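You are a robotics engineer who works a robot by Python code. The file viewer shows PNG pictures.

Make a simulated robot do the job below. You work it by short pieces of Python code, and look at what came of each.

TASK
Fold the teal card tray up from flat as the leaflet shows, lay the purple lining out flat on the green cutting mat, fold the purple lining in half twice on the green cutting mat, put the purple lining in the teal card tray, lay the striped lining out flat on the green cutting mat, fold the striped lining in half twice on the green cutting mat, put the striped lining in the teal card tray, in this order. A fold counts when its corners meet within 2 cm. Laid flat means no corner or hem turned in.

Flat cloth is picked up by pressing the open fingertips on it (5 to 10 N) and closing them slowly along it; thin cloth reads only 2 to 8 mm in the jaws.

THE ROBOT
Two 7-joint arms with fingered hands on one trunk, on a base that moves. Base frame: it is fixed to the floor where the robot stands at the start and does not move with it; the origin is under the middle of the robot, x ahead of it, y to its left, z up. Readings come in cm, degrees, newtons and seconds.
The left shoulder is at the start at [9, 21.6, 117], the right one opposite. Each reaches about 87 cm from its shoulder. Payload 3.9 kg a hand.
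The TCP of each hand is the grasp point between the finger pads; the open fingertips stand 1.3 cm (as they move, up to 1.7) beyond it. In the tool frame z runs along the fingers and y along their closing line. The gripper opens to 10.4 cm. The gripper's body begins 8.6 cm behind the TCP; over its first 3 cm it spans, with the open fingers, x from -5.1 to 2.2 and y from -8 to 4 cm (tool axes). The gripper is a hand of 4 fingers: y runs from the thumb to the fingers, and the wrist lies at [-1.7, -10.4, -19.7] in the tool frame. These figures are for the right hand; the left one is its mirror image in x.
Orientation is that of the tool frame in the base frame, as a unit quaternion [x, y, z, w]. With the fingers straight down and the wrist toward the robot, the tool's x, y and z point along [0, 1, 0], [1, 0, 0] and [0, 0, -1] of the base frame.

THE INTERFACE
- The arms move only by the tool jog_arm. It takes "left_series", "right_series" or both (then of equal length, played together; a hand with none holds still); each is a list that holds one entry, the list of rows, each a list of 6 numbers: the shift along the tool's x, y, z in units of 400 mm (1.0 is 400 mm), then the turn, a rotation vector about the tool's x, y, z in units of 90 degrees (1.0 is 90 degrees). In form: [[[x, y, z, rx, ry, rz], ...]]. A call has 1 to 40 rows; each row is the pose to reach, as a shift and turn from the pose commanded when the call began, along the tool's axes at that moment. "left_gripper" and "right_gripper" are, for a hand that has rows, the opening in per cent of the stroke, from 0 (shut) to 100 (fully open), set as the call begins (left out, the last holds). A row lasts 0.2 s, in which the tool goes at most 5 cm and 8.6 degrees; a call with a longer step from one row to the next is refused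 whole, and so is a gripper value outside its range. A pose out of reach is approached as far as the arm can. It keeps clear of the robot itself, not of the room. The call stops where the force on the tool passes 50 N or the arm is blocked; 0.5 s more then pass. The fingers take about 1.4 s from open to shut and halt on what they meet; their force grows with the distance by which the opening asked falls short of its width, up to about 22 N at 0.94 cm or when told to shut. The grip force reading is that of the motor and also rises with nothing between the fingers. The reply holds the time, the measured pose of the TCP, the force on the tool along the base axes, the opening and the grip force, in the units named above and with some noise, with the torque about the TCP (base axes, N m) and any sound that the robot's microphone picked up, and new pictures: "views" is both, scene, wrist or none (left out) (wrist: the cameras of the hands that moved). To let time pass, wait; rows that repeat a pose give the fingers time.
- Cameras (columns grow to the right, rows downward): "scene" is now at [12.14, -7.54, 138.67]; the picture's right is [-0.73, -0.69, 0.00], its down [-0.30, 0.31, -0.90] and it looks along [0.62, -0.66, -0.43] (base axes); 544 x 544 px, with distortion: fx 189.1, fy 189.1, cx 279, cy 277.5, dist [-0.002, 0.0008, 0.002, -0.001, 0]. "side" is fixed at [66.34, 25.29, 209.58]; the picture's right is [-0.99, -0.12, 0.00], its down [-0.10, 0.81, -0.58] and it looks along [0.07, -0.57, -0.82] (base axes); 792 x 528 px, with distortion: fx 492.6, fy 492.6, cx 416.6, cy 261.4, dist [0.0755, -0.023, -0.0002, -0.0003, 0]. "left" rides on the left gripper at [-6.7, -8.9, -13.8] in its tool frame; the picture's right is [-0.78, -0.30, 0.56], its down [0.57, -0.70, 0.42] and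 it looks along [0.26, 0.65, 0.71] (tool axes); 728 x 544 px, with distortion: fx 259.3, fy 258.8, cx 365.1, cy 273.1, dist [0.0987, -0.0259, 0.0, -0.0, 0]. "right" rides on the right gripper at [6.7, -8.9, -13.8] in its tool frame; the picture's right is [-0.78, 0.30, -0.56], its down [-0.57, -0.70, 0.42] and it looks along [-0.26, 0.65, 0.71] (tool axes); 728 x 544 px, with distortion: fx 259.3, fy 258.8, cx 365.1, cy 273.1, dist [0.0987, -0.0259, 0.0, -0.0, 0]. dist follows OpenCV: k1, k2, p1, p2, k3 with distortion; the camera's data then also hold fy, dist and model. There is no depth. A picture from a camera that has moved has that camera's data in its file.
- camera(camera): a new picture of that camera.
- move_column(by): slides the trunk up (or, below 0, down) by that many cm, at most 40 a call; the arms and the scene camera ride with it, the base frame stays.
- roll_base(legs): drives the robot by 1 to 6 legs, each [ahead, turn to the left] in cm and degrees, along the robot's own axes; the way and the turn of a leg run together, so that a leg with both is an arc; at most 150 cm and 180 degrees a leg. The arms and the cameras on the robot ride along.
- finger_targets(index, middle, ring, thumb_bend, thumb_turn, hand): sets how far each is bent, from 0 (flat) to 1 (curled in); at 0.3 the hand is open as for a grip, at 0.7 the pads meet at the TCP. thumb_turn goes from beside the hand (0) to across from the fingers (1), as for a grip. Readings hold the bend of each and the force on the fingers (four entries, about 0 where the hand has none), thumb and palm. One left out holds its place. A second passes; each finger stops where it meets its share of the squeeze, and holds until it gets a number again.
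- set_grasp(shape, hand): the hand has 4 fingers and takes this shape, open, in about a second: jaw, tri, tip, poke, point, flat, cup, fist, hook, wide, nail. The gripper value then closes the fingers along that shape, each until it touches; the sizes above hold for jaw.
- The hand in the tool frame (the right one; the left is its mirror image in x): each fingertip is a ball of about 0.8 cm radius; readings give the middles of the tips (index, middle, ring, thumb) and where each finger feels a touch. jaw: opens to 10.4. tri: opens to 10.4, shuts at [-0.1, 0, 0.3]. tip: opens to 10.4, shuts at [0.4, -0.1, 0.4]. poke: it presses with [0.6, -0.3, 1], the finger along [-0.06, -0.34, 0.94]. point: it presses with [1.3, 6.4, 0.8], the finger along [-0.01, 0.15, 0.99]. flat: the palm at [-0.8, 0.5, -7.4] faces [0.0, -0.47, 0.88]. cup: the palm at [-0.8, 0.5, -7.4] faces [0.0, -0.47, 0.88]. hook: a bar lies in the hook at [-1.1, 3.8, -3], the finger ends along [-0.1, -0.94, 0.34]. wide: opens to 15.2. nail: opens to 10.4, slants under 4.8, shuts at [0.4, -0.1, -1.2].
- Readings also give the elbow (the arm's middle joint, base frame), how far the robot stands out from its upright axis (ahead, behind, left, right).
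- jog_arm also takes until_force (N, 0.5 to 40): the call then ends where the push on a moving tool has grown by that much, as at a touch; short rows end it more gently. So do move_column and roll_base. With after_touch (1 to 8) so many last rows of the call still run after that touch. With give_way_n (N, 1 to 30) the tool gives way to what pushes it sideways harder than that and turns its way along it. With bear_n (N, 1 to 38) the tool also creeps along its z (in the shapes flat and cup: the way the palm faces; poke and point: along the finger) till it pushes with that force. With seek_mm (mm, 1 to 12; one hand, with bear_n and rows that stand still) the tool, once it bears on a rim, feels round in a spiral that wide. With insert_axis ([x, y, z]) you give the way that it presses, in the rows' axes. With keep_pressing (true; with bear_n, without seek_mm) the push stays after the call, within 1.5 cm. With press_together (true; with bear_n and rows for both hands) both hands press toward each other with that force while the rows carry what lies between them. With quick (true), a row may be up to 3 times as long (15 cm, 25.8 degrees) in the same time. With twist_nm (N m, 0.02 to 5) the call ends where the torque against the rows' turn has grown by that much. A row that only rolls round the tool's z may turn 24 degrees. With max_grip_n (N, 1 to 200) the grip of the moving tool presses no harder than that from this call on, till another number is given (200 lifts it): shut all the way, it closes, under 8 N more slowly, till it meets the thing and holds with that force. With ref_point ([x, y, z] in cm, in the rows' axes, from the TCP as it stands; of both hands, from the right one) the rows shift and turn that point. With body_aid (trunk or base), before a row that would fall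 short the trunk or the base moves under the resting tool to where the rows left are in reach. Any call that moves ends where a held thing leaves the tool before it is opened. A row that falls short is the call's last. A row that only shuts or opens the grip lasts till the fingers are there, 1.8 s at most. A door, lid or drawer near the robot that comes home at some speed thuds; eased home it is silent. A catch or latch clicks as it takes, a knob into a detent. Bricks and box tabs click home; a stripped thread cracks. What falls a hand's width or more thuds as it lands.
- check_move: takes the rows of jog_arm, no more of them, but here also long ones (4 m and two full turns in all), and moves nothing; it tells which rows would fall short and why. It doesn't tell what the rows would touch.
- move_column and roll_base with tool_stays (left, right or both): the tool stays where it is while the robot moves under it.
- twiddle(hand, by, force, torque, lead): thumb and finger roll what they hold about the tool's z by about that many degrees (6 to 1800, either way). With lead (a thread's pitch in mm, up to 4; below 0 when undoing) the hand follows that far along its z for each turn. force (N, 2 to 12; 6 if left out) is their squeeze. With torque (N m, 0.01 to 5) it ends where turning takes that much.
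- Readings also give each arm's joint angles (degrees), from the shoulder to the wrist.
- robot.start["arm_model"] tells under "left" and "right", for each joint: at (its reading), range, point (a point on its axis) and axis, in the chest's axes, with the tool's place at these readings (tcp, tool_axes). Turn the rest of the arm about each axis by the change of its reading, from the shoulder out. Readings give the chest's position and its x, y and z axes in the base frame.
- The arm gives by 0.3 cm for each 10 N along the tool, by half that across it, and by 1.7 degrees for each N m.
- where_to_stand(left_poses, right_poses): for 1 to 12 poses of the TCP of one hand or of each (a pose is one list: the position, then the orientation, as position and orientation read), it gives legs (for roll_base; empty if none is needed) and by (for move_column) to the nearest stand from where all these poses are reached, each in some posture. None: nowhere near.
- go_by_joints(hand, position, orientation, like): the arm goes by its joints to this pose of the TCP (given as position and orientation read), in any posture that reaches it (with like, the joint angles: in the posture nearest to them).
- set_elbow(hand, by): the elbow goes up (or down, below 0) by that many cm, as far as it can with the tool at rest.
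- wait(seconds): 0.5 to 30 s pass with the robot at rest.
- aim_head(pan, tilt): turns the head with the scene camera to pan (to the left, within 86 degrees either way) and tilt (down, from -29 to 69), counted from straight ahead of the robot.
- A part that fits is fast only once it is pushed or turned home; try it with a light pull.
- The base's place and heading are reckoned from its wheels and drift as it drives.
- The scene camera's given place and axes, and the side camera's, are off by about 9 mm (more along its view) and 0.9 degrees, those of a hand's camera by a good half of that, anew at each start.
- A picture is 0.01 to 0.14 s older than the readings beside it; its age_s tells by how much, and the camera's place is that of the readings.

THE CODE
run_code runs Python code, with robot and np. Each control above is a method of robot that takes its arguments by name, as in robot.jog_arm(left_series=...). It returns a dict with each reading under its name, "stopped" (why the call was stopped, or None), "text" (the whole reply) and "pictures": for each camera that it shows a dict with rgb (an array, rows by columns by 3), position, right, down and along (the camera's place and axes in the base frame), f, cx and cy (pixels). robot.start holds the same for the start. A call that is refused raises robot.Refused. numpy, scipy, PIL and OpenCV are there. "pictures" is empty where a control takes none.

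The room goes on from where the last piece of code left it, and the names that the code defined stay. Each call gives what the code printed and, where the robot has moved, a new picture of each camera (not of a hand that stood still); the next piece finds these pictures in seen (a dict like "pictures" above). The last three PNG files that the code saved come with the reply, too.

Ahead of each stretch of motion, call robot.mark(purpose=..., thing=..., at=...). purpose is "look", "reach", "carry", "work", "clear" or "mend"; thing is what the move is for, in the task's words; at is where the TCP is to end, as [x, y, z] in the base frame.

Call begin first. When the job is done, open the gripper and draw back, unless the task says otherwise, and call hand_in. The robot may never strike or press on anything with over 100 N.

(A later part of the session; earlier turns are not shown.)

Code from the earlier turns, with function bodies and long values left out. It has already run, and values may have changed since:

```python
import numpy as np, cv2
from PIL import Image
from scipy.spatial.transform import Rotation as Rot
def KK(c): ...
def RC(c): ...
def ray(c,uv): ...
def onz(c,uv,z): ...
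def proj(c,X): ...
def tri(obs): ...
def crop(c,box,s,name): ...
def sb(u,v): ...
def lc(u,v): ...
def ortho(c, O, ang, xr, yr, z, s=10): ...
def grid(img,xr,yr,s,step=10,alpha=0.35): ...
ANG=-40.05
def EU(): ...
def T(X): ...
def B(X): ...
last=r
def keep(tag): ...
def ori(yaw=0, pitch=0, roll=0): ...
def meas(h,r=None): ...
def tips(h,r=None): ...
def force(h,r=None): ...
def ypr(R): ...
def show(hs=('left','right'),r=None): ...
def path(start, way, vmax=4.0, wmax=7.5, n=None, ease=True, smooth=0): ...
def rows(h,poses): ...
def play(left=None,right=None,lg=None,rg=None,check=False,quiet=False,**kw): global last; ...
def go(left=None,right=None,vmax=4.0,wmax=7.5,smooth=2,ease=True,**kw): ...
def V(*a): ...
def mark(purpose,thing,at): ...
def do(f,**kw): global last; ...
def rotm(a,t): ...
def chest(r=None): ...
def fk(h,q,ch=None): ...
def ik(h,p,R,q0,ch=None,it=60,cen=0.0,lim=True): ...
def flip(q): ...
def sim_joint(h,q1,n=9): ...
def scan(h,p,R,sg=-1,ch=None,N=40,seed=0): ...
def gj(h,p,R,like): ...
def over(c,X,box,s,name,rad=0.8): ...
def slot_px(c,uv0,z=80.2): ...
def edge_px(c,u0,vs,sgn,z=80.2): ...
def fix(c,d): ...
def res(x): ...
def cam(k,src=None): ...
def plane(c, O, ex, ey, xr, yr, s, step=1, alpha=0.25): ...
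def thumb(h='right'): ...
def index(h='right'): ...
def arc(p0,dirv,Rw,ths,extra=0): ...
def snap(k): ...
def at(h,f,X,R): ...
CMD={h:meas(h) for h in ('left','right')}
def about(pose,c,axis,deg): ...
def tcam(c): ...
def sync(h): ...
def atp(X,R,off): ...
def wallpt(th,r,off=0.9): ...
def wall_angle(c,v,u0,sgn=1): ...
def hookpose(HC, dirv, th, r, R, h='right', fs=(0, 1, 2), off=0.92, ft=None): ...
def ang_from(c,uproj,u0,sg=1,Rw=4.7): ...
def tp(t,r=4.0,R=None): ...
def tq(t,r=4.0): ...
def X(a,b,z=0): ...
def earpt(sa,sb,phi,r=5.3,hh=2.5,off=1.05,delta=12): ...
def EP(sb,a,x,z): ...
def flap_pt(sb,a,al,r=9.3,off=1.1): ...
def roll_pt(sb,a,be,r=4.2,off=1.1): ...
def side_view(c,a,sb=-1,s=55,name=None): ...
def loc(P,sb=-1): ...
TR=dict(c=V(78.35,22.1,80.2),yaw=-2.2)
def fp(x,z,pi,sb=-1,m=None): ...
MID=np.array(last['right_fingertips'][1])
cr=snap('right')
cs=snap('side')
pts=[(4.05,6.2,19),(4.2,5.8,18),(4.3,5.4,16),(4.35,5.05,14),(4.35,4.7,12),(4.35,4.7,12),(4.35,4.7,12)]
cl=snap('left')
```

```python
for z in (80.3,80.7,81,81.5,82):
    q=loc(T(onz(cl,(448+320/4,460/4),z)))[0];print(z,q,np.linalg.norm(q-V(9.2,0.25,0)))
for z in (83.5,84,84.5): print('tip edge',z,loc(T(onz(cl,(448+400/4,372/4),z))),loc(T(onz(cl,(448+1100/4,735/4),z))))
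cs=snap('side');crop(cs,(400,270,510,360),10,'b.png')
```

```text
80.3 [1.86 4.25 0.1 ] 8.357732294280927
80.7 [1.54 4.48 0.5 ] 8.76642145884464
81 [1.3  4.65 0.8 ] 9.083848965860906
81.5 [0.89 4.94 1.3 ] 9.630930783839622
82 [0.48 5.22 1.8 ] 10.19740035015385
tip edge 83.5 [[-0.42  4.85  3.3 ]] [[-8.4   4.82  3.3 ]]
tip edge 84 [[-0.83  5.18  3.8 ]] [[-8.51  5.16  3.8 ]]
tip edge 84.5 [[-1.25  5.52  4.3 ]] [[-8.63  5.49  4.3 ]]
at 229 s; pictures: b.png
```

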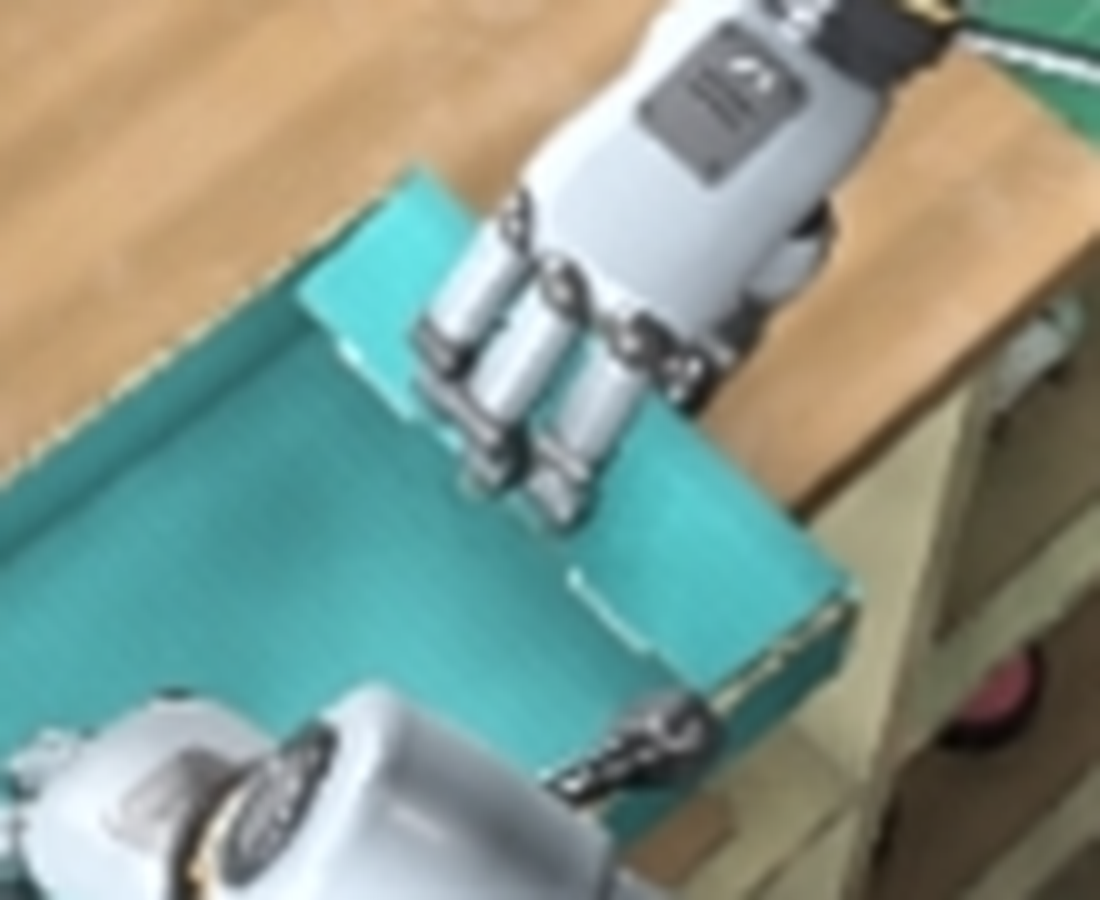

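```python
mark("work","teal card tray",fp(3.2,4.7,14)[0])
pts=[(4.1,4.7,12),(3.8,4.7,13),(3.5,4.7,14),(3.2,4.7,14),(3.2,4.7,14),(3.2,4.7,14)]
play(right=[fp(*q) for q in pts])
print(loc(tips('right')),T(last['right_mean force']))
cl=snap('left');Image.fromarray(cl['rgb']).crop((448,0,728,240)).resize((1120,960),Image.LANCZOS).save('b.png')
```

```text
t 230.8 stopped None ["right joints allow a turn about the tool's z of: [20.0, -150.0]"]
  right p [76.49  5.68 85.03] ypr [88.  14.6 -0.3] F [0.4 3.3 6.5] open 4.12 grip 0.0 ff [0.0, 5.7, 0.1, 0.0, 0.0, 0.1] elb [ 53. -30. 116.] q [ 50  62 -69 105 118 -38 -64]
[[-2.11  3.33  5.09]
 [-0.17  3.78  5.22]
 [ 1.95  3.48  5.52]
 [-1.14 -2.05  3.91]] [0.84 3.06 4.38]
at 231 s; pictures: scene, right, side, b.png
```

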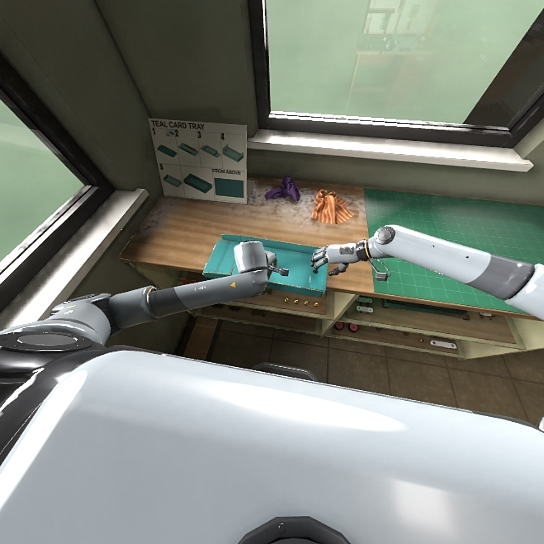

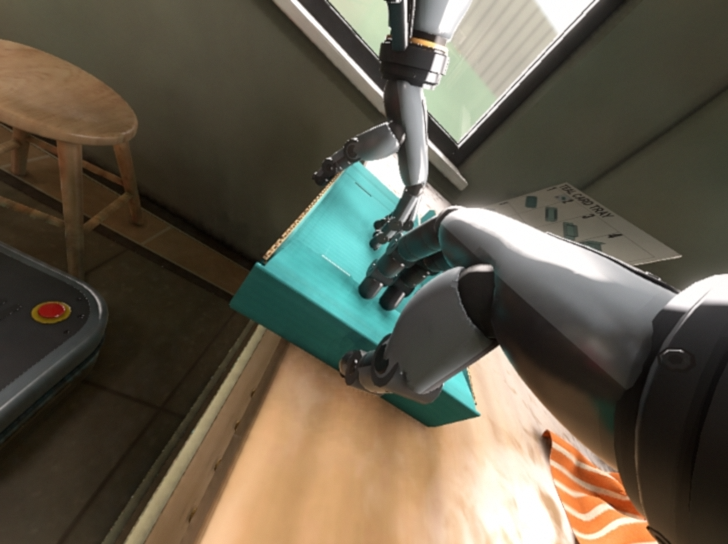

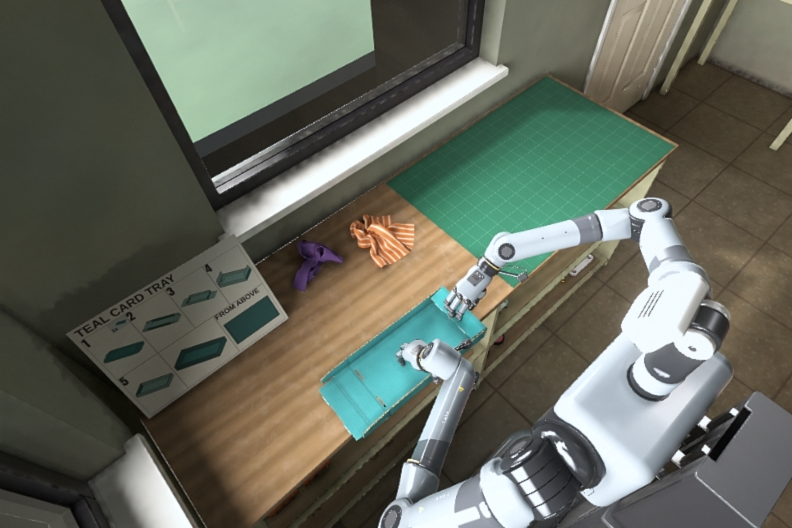

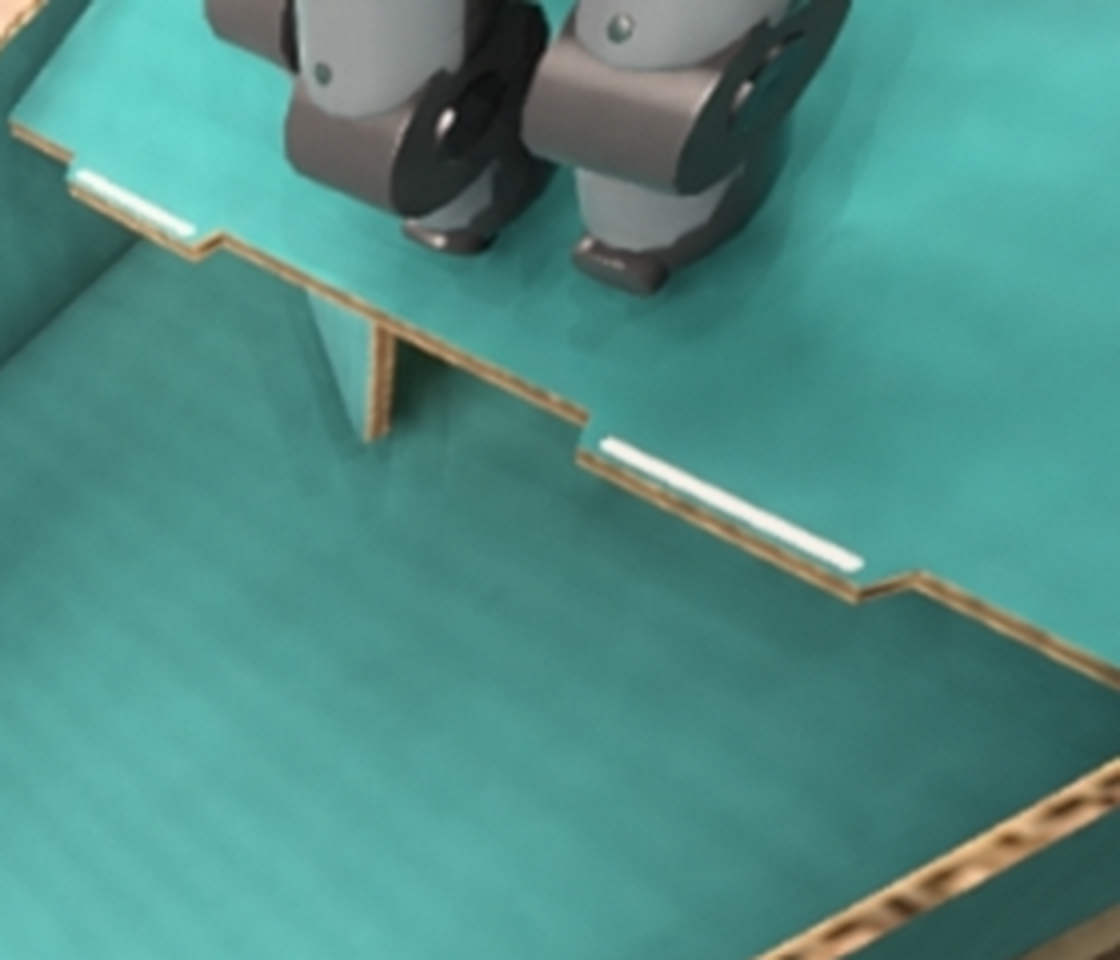

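```python
FL=np.array([[-1.19,5.15,0.4],[1.1,5.2,0.4],[3.41,5.0,0.02],[0.03,-4.94,0.3]])
sync('left');p,R=CMD['left']
RL=ori(-2.2,15)
e=atp(X(1.2,3,1.5),RL,FL[3])
mark("reach","teal card tray",e[0])
go(left=[(p+V(-0.5,0,3),R),(p+V(1,0,6.0),ori(-2,0)),(e[0]+V(0,0,3.8),RL),(e[0]+V(0,0,1.5),RL)],vmax=2.5,smooth=1)
sync('left');FL=np.array(last['left_fingertips']);print(FL,loc(tips('left')));show(['right'])
cl=snap('left');xr=(62,92);yr=(-2,42)
Image.fromarray(grid(ortho(cl,(0,0),ANG,xr,yr,80.2,22),xr,yr,22,2,0.2)).save('a.png');print(T(cl['position']))
```

```text
t 233.2 stopped None ["left joints allow a turn about the tool's z of: [60.0, -110.0]"]
  left p [84.22 24.86 84.15] ypr [-2.2 12.4 -0.1] F [ 1.4  0.5 -0.1] open 8.63 grip 0.1 ff [0.1, 0.0, 0.0, 0.1, 0.0, 0.0] elb [ 47.  53. 103.] q [ 23  44 -56 108  -4 -61  72]
[[-1.14  5.05  0.38]
 [ 1.11  5.07  0.42]
 [ 3.46  5.16  0.02]
 [ 0.05 -5.16  0.3 ]] [[10.77 19.05  4.66]
 [10.8  21.29  4.63]
 [10.81 23.65  5.03]
 [ 0.79 20.24  2.55]]
t 233.2 stopped None ["left joints allow a turn about the tool's z of: [60.0, -110.0]"]
  right p [76.54  5.46 84.75] ypr [88.  14.4 -0. ] F [ 0.2 -0.7  3.2] open 4.06 grip 0.0 ff [0.1, 3.2, 0.0, 0.0, 0.0, 0.1] elb [ 53. -30. 116.] q [ 50  62 -70 105 118 -38 -64]
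[73.64 19.03 95.21]
at 233 s; pictures: scene, left, side, a.png
```

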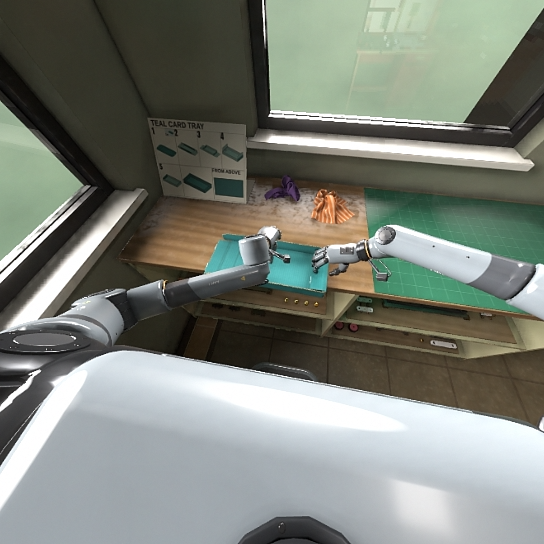

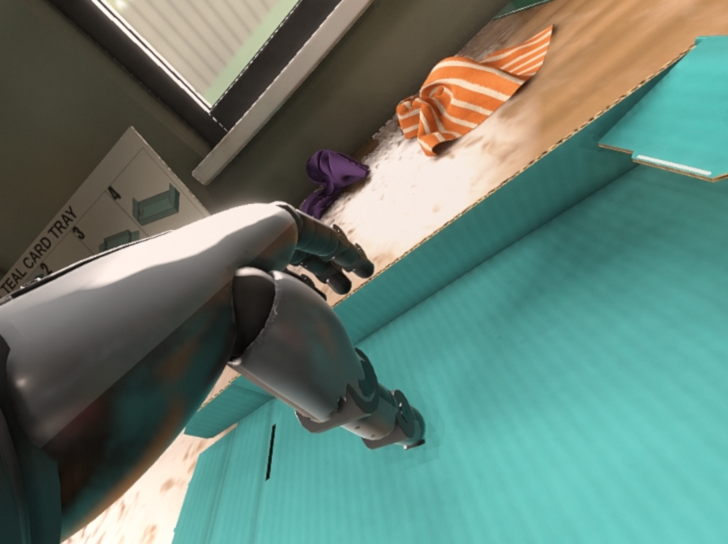

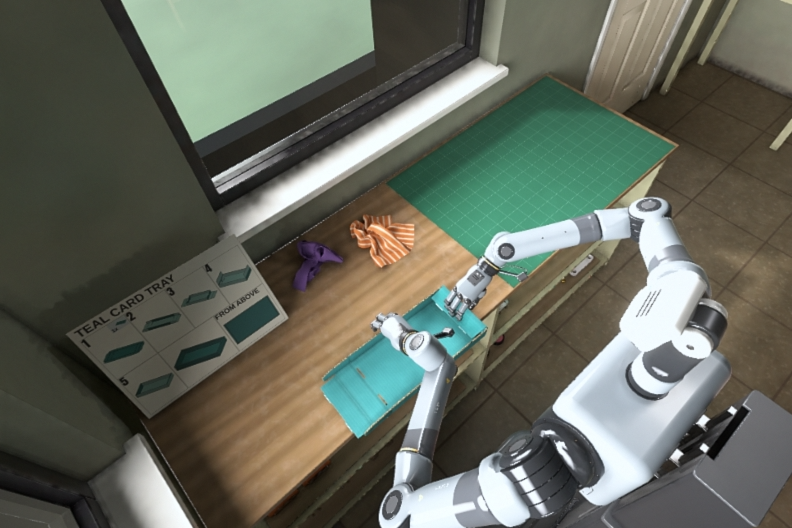

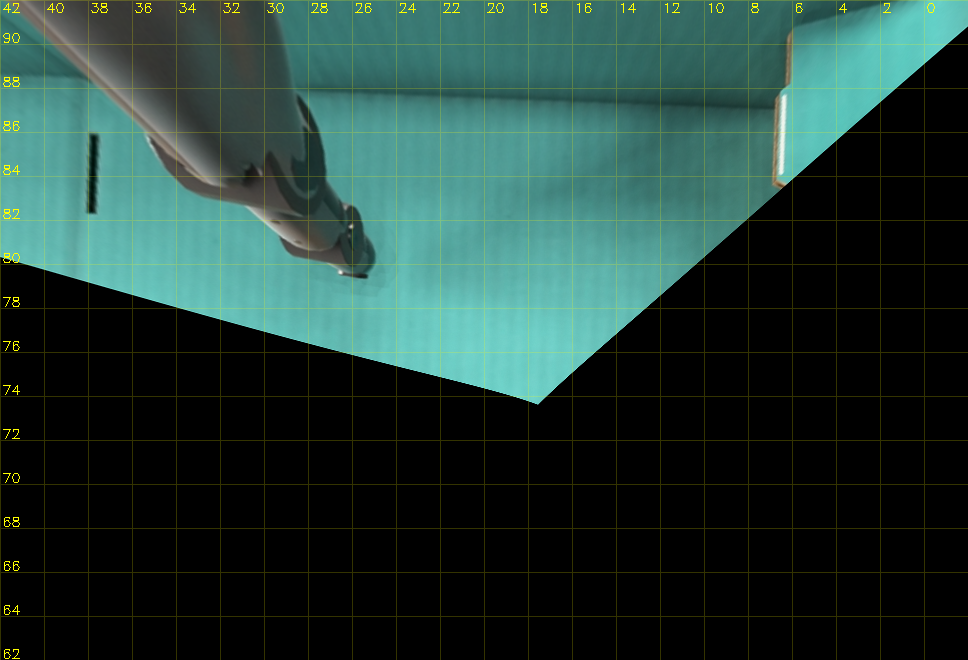

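```python
TR=dict(c=V(78.6,21.3,80.2),yaw=-2.3)
def wall_ang(c,uv,sa):
    o,d=ray(c,uv);Rz=Rot.from_euler('z',-TR['yaw'],degrees=True);o=Rz.apply(T(o)-TR['c']);d=Rz.apply(T(d))
    o2=V(sa*o[0]-9.18,o[2]);d2=V(sa*d[0],d[2]);a=d2@d2;b=2*o2@d2;cc=o2@o2-4.7**2;t=(-b-np.sqrt(b*b-4*a*cc))/(2*a);x=o2+t*d2
    return np.degrees(np.arctan2(x[1],x[0]))
def edge_at(c,col,r0,r1):
    g=c['rgb'][r0:r1,col-1:col+2].astype(float).mean(1);t=g[:,1]-g[:,0];return r0+np.argmax(t>15)
print([ (cc,wall_ang(cl,(cc,edge_at(cl,cc,90,300)-1.5),1)) for cc in (440,500,560)])
print(loc(tips('left')),loc(tips('right')))
RL=ori(-2.3,15)
e=atp(X(0.35,3.6,1.1),RL,FL[3])
mark("work","teal card tray",e[0])
play(left=path(CMD['left'],[(e[0]+V(0.3,0,0.4),RL),e],vmax=0.5,ease=False)+[e]*2,bear_n=8,keep_pressing=True)
print(loc(tips('left')),last['left_touch'])
cl=snap('left');print([ (cc,wall_ang(cl,(cc,edge_at(cl,cc,60,300)-1.5),1)) for cc in (440,500,560)])
```

```text
[(440, np.float64(93.79913818524994)), (500, np.float64(93.84636320759476)), (560, np.float64(93.84957034814066))]
[[10.49 19.85  4.66]
 [10.52 22.1   4.63]
 [10.52 24.45  5.03]
 [ 0.5  21.03  2.55]] [[-2.37  3.99  4.84]
 [-0.32  4.14  4.84]
 [ 1.76  4.06  5.22]
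 [-1.43 -1.46  3.55]]
t 234.7 stopped None ["left joints allow a turn about the tool's z of: [360.0, -120.0]"]
  left p [84.2  24.43 82.92] ypr [-2.4 14.7 -0.3] F [ 1.3  0.5 10.8] open 8.61 grip 0.1 ff [0.1, 0.0, 0.1, 0.0, 10.7, 0.0] elb [ 46.  53. 102.] q [ 21  42 -57 106 -10 -58  75]
[[10.45 19.4   3.64]
 [10.48 21.65  3.59]
 [10.47 24.    3.99]
 [ 0.68 20.5   1.12]] [None, None, None, [-0.37, -5.84, 1.07]]
[(440, np.float64(95.07819269055159)), (500, np.float64(95.00979383038235)), (560, np.float64(94.97715965125495))]
at 235 s; pictures: scene, left, side
```

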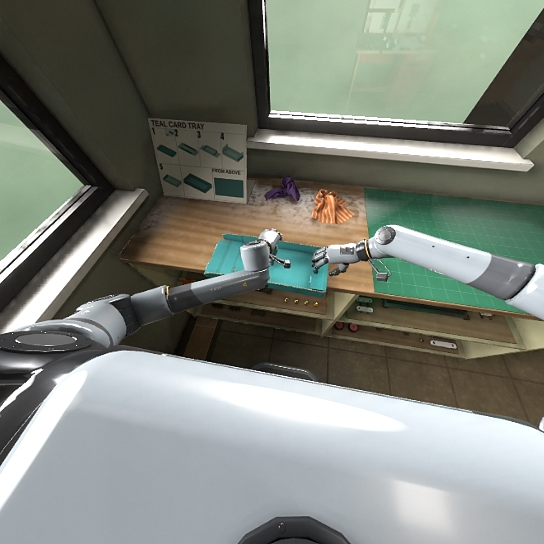

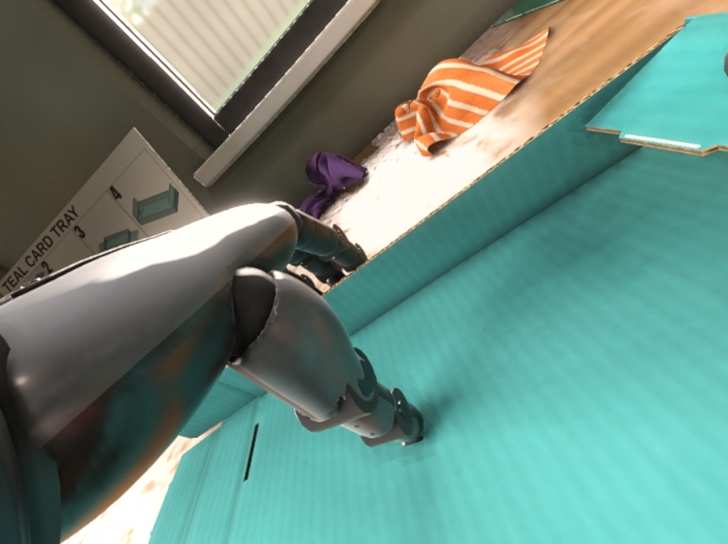

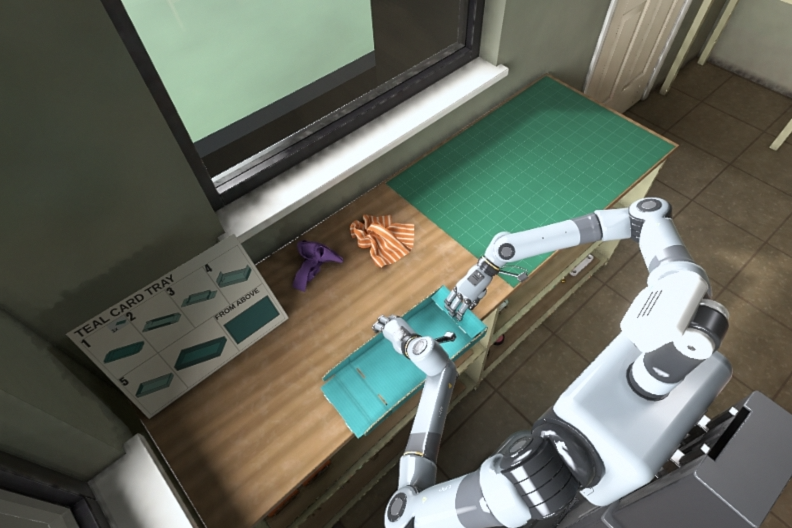

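```python
sync('right');print(loc(tips('right')))
CMD['right']=(CMD['right'][0],ori(87.8,14))
mark("work","teal card tray",fp(4.0,5.95,17)[0])
play(right=[fp(4.05,5.1,15),fp(4.05,5.5,16),fp(4.0,5.95,17),fp(4.0,5.95,17),fp(4.0,5.95,17),fp(4.0,5.95,17)])
print(loc(tips('right')),T(last['right_mean force']));show(['left'])
cl=snap('left');print([ (cc,wall_ang(cl,(cc,edge_at(cl,cc,60,300)-1.5),1)) for cc in (440,500,560)])
Image.fromarray(cl['rgb']).crop((448,0,728,240)).resize((1120,960),Image.LANCZOS).save('a.png')
cs=snap('side');crop(cs,(400,270,510,360),10,'b.png')
```

```text
[[-2.51  3.98  4.96]
 [-0.46  4.13  4.95]
 [ 1.62  4.05  5.34]
 [-1.5  -1.42  3.7 ]]
t 236.4 stopped None ["right joints allow a turn about the tool's z of: [20.0, -150.0]"]
  right p [76.97  5.41 85.78] ypr [87.6 17.1  0.2] F [1.  0.2 0.9] open 4.08 grip 0.0 ff [0.0, 1.6, 0.1, 0.0, 0.1, 0.1] elb [ 53. -31. 115.] q [ 48  63 -66 104 122 -39 -66]
[[-1.93  3.95  6.  ]
 [ 0.11  4.01  5.92]
 [ 2.2   3.98  6.36]
 [-0.95 -1.4   4.5 ]] [-0.24 -0.34  1.55]
t 236.4 stopped None ["right joints allow a turn about the tool's z of: [20.0, -150.0]"]
  left p [84.43 24.46 82.89] ypr [-2.5 14.8 -0.2] F [2.8 0.9 8.2] open 8.71 grip 0.2 ff [0.8, 0.0, 0.0, 0.1, 7.9, 0.0] elb [ 46.  53. 102.] q [ 21  42 -57 106 -10 -57  75]
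[(440, np.float64(88.92616412140288)), (500, np.float64(87.96551343026371)), (560, np.float64(88.23833368828126))]
at 236 s; pictures: scene, right, side, a.png, b.png
```

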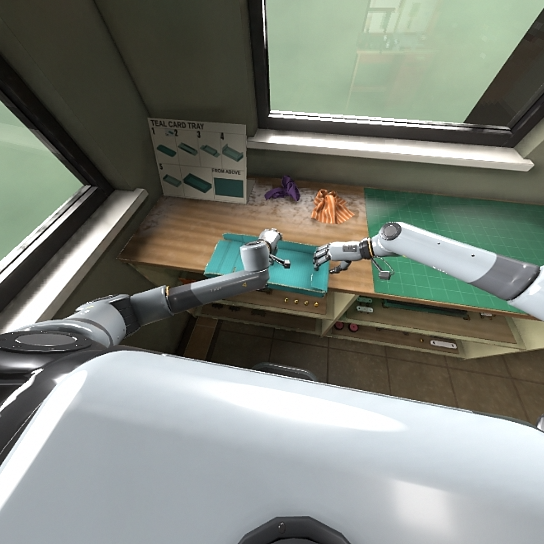

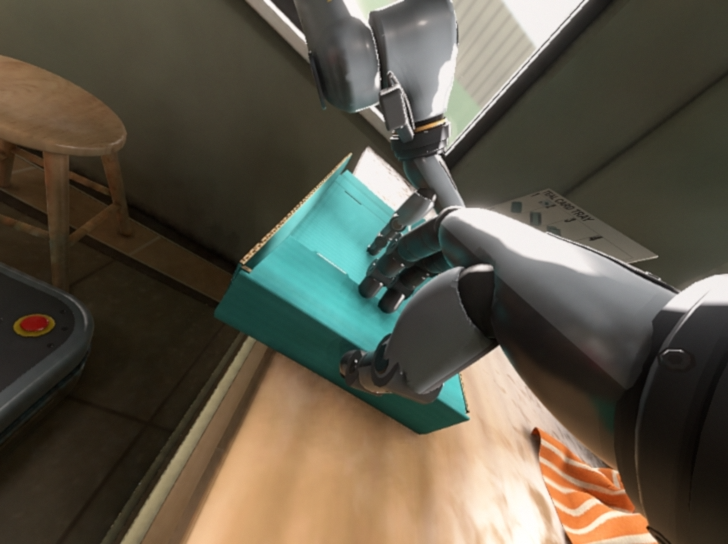

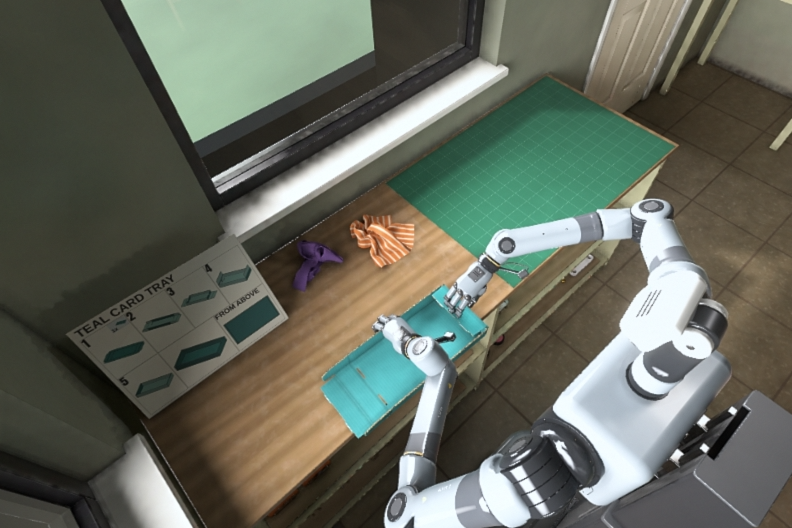

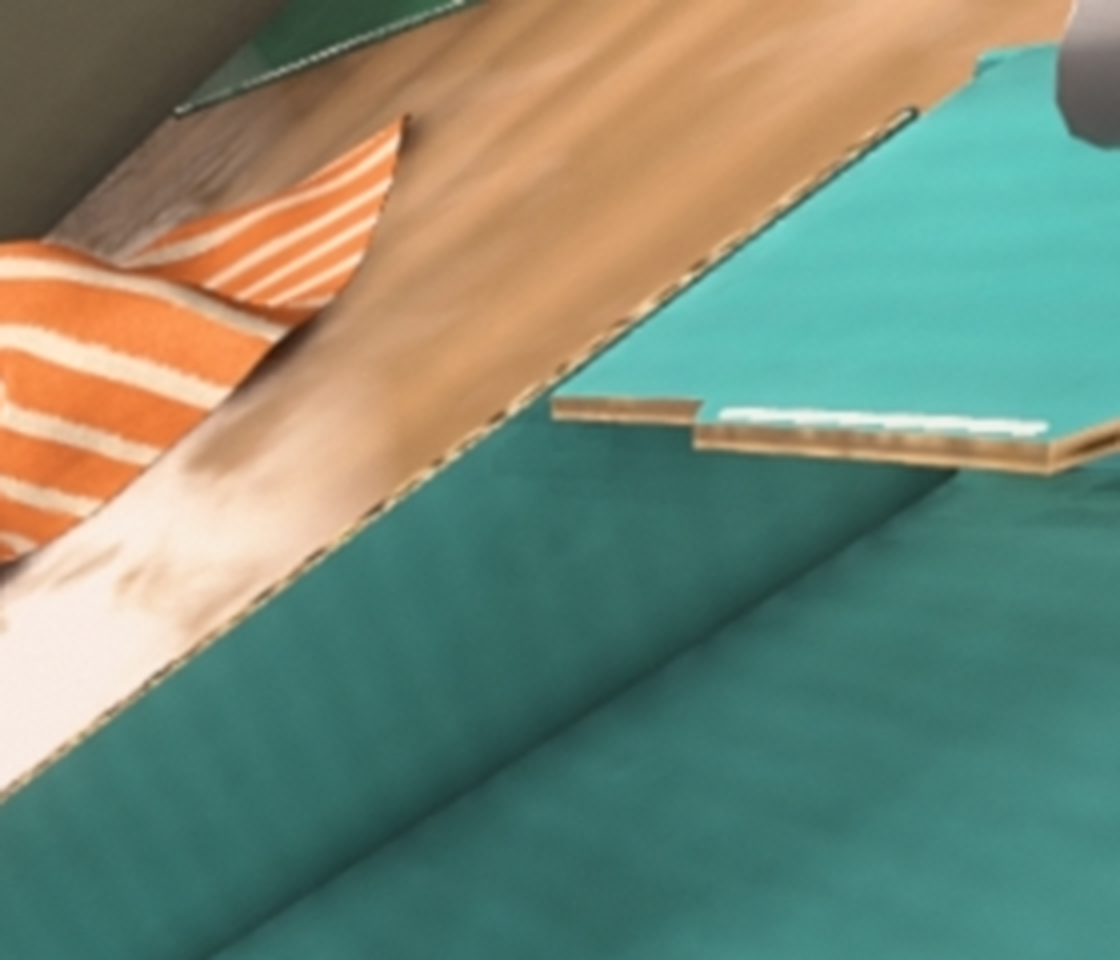

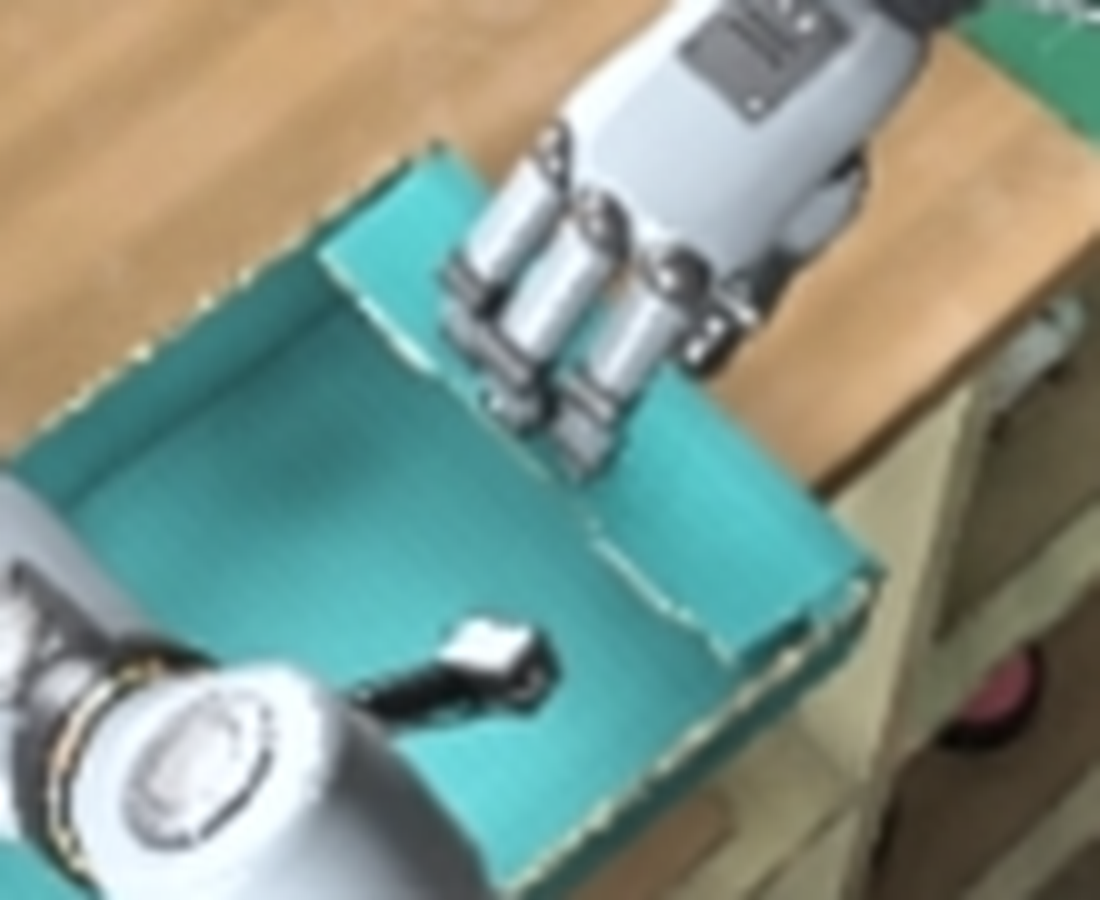

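```python
im=np.array(Image.fromarray(cl['rgb']).crop((448,0,728,240)).resize((1120,960),Image.LANCZOS))
for phi,col in ((90,(255,0,0)),(100,(255,255,0)),(115,(255,0,255))):
    f=np.radians(phi-90);P=[B(EP(-1,9.18-r*np.cos(f),0.25+r*np.sin(f),0.3)) for r in np.linspace(0,8.7,12)]
    for uv in proj(cl,P): cv2.circle(im,(int((uv[0]+.5-448)*4),int((uv[1]+.5)*4)),4,col,-1)
Image.fromarray(im).save('a.png')
cs=snap('scene');crop(cs,(280,230,360,300),12,'b.png');crop(snap('right'),(200,200,400,360),6,'c.png')
```

```text
at 236 s; pictures: a.png, b.png, c.png
```

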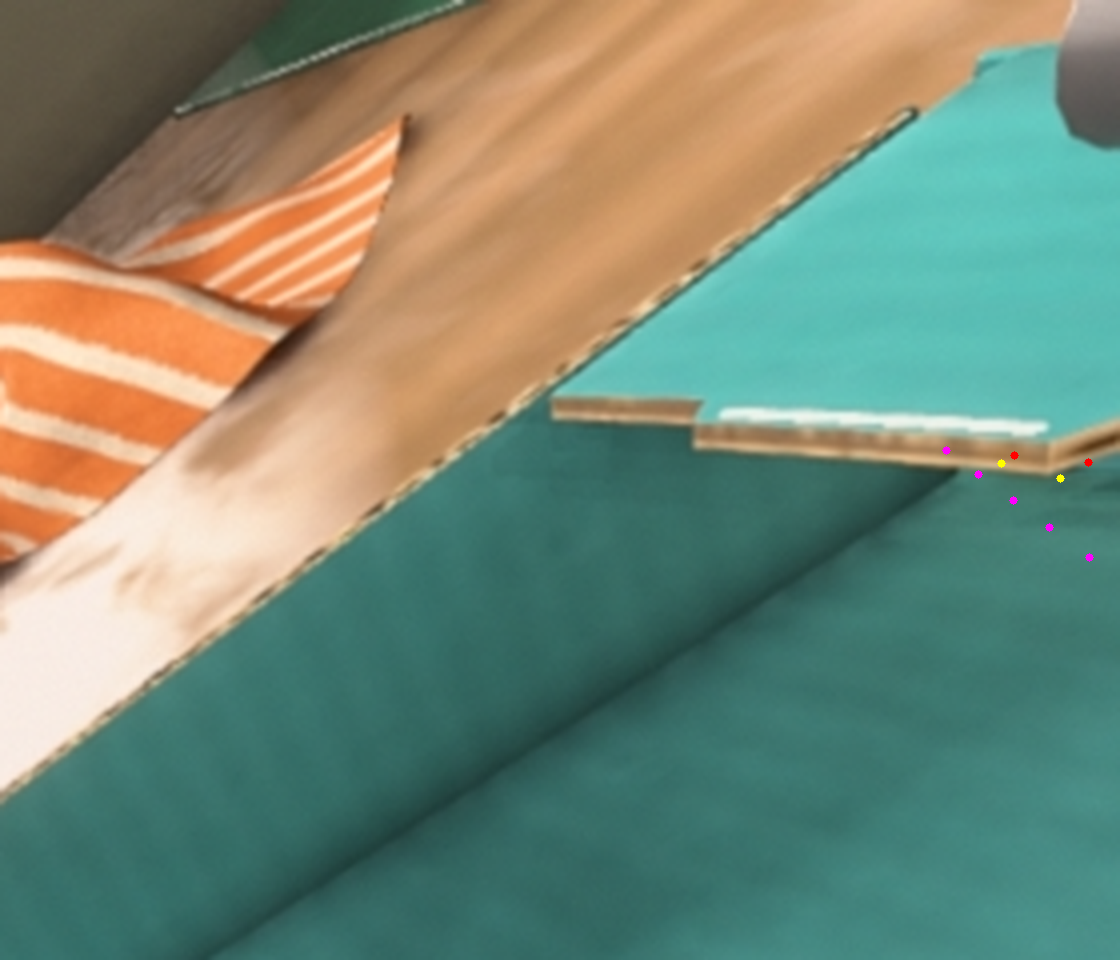

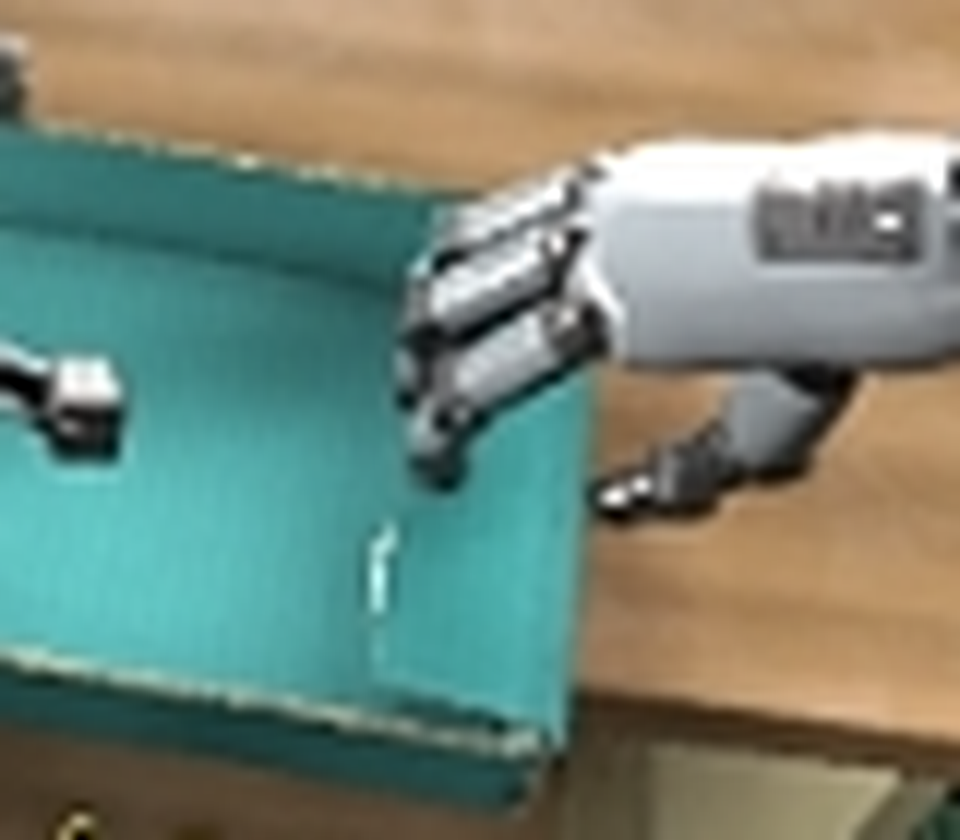

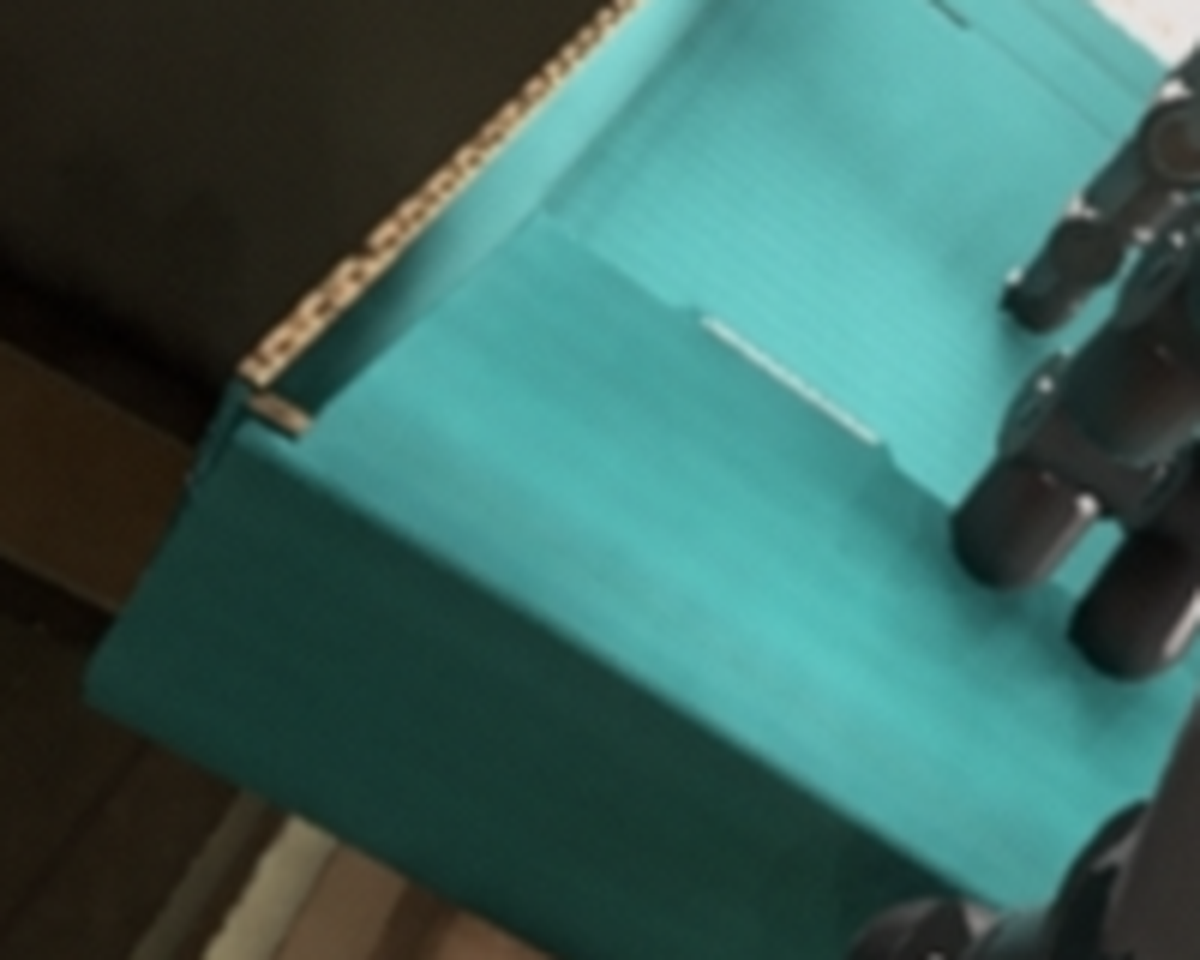

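```python
import inspect
from PIL import Image
cs=snap('scene');cl=snap('left');cr=snap('right')
Image.fromarray(cr['rgb']).save('r.png');Image.fromarray(cl['rgb']).save('l.png')
Image.fromarray(cs['rgb']).resize((1088,1088),Image.LANCZOS).save('s.png')
print(loc(tips('right')))
```

```text
[[-1.93  3.95  6.  ]
 [ 0.11  4.01  5.92]
 [ 2.2   3.98  6.36]
 [-0.95 -1.4   4.5 ]]
at 236 s; pictures: r.png, l.png, s.png
```

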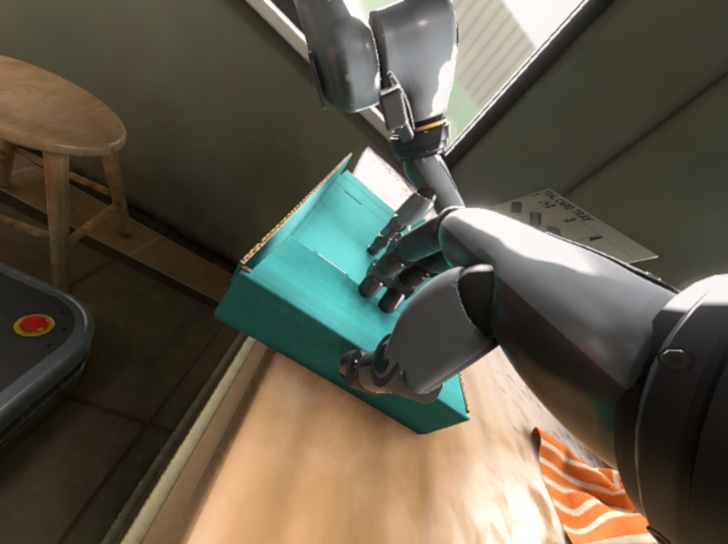

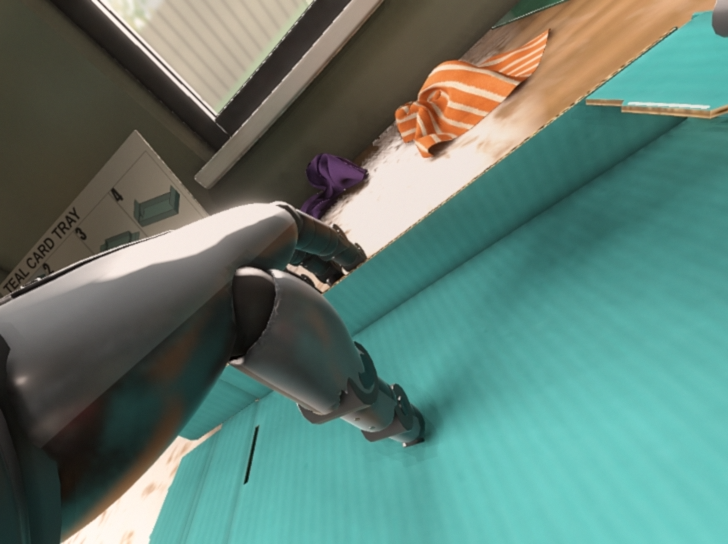

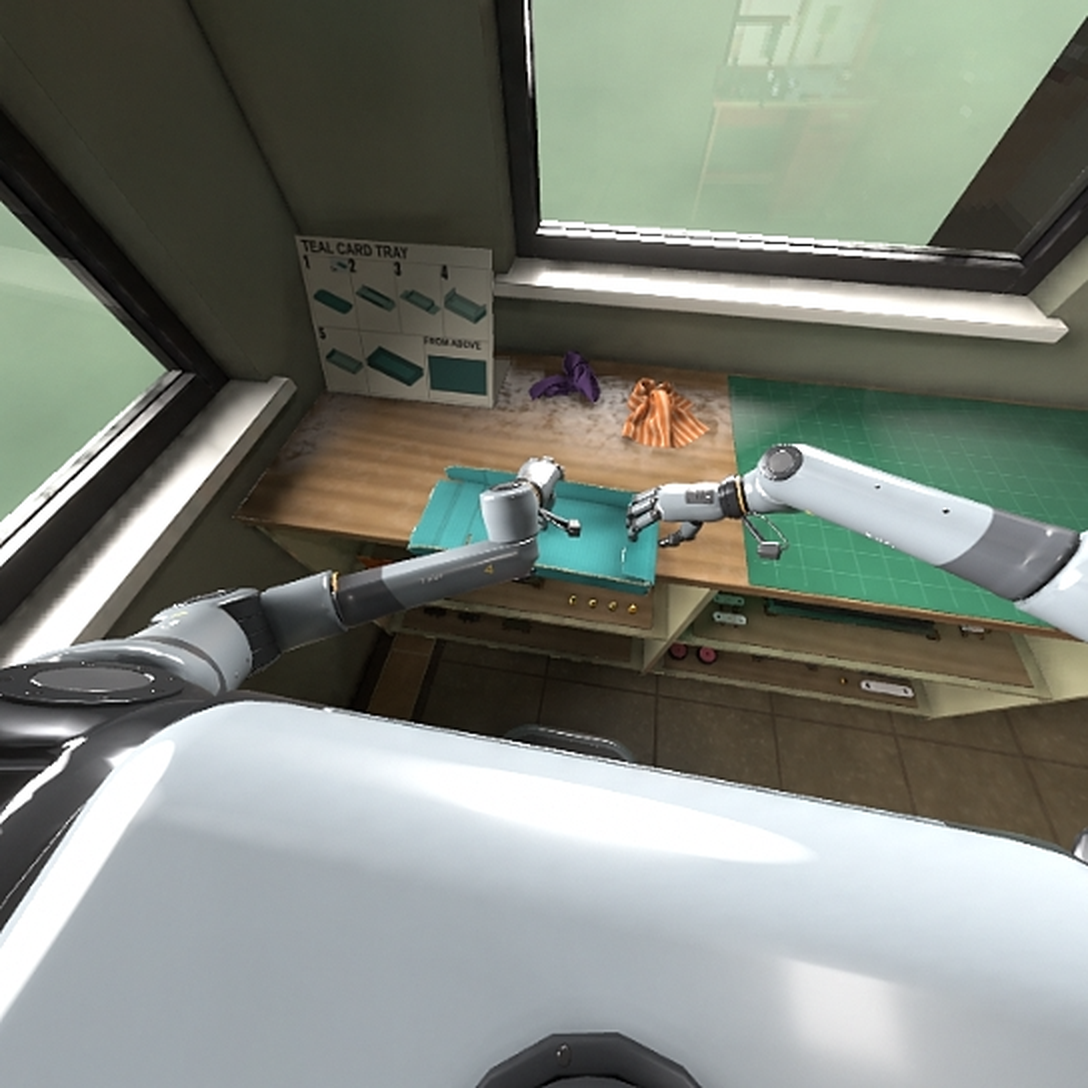

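```python
mark('work','teal card tray',fp(1.8,1.9,0)[0])
go(right=[fp(4.25,5.3,12),fp(4.2,4.3,7)],vmax=0.7,wmax=3,ease=False,smooth=0,until_force=15)
print(loc(tips('right')).round(2),last['right_touch'])
```

```text
t 237.7 stopped None ["right joints allow a turn about the tool's z of: [10.0, -160.0]"]
  right p [77.    5.67 84.72] ypr [87.9  7.5 -0.1] F [0.9 0.1 3.4] open 4.06 grip 0.1 ff [0.0, 3.3, 0.0, 0.0, 0.0, 0.0] elb [ 55. -29. 117.] q [ 57  62 -77 106 110 -37 -52]
[[-1.92  4.23  4.48]
 [ 0.12  4.35  4.53]
 [ 2.21  4.34  4.85]
 [-0.91 -1.29  3.9 ]] [None, [-1.03, 2.66, 1.23], None, None]
at 238 s; pictures: scene, right, side
```

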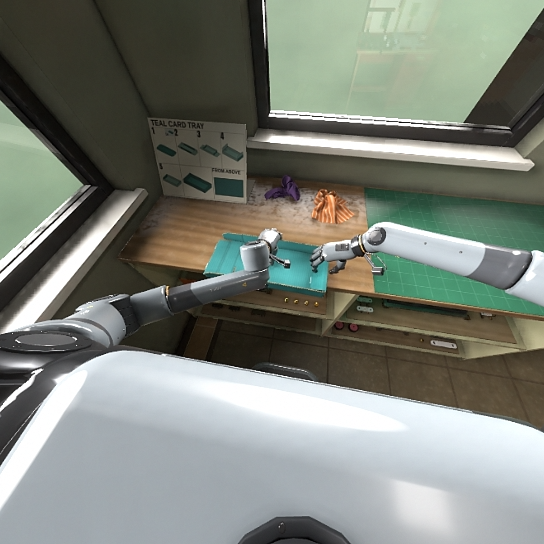

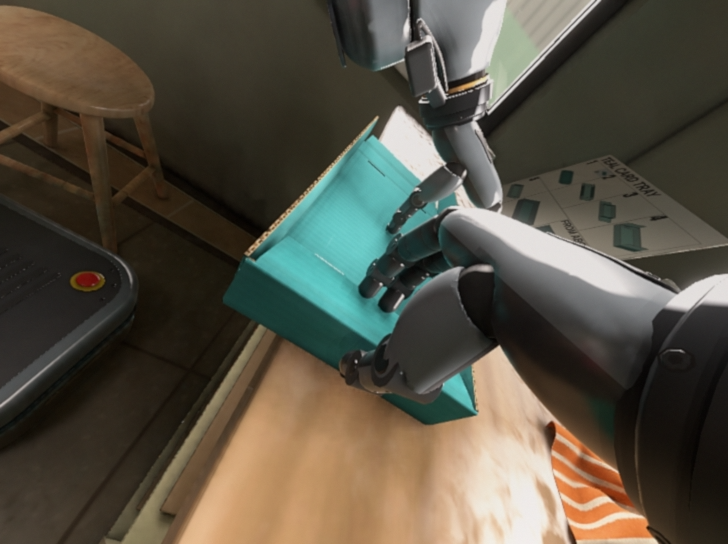

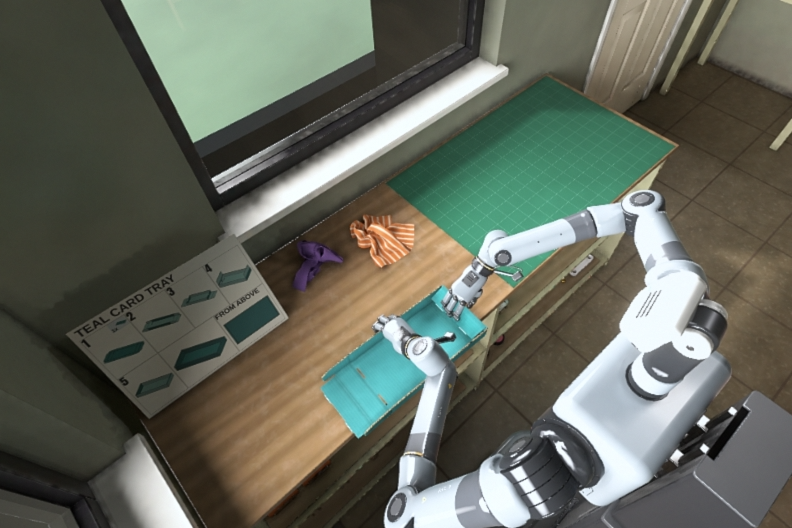

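```python
cr=cam('right');cl=snap('left')
side_view(cr,-9.0,name='a.png')
crop(cr,(200,180,500,440),3,'b.png')
crop(cl,(528,0,728,200),4,'c.png')
```

```text
at 238 s; pictures: a.png, b.png, c.png
```

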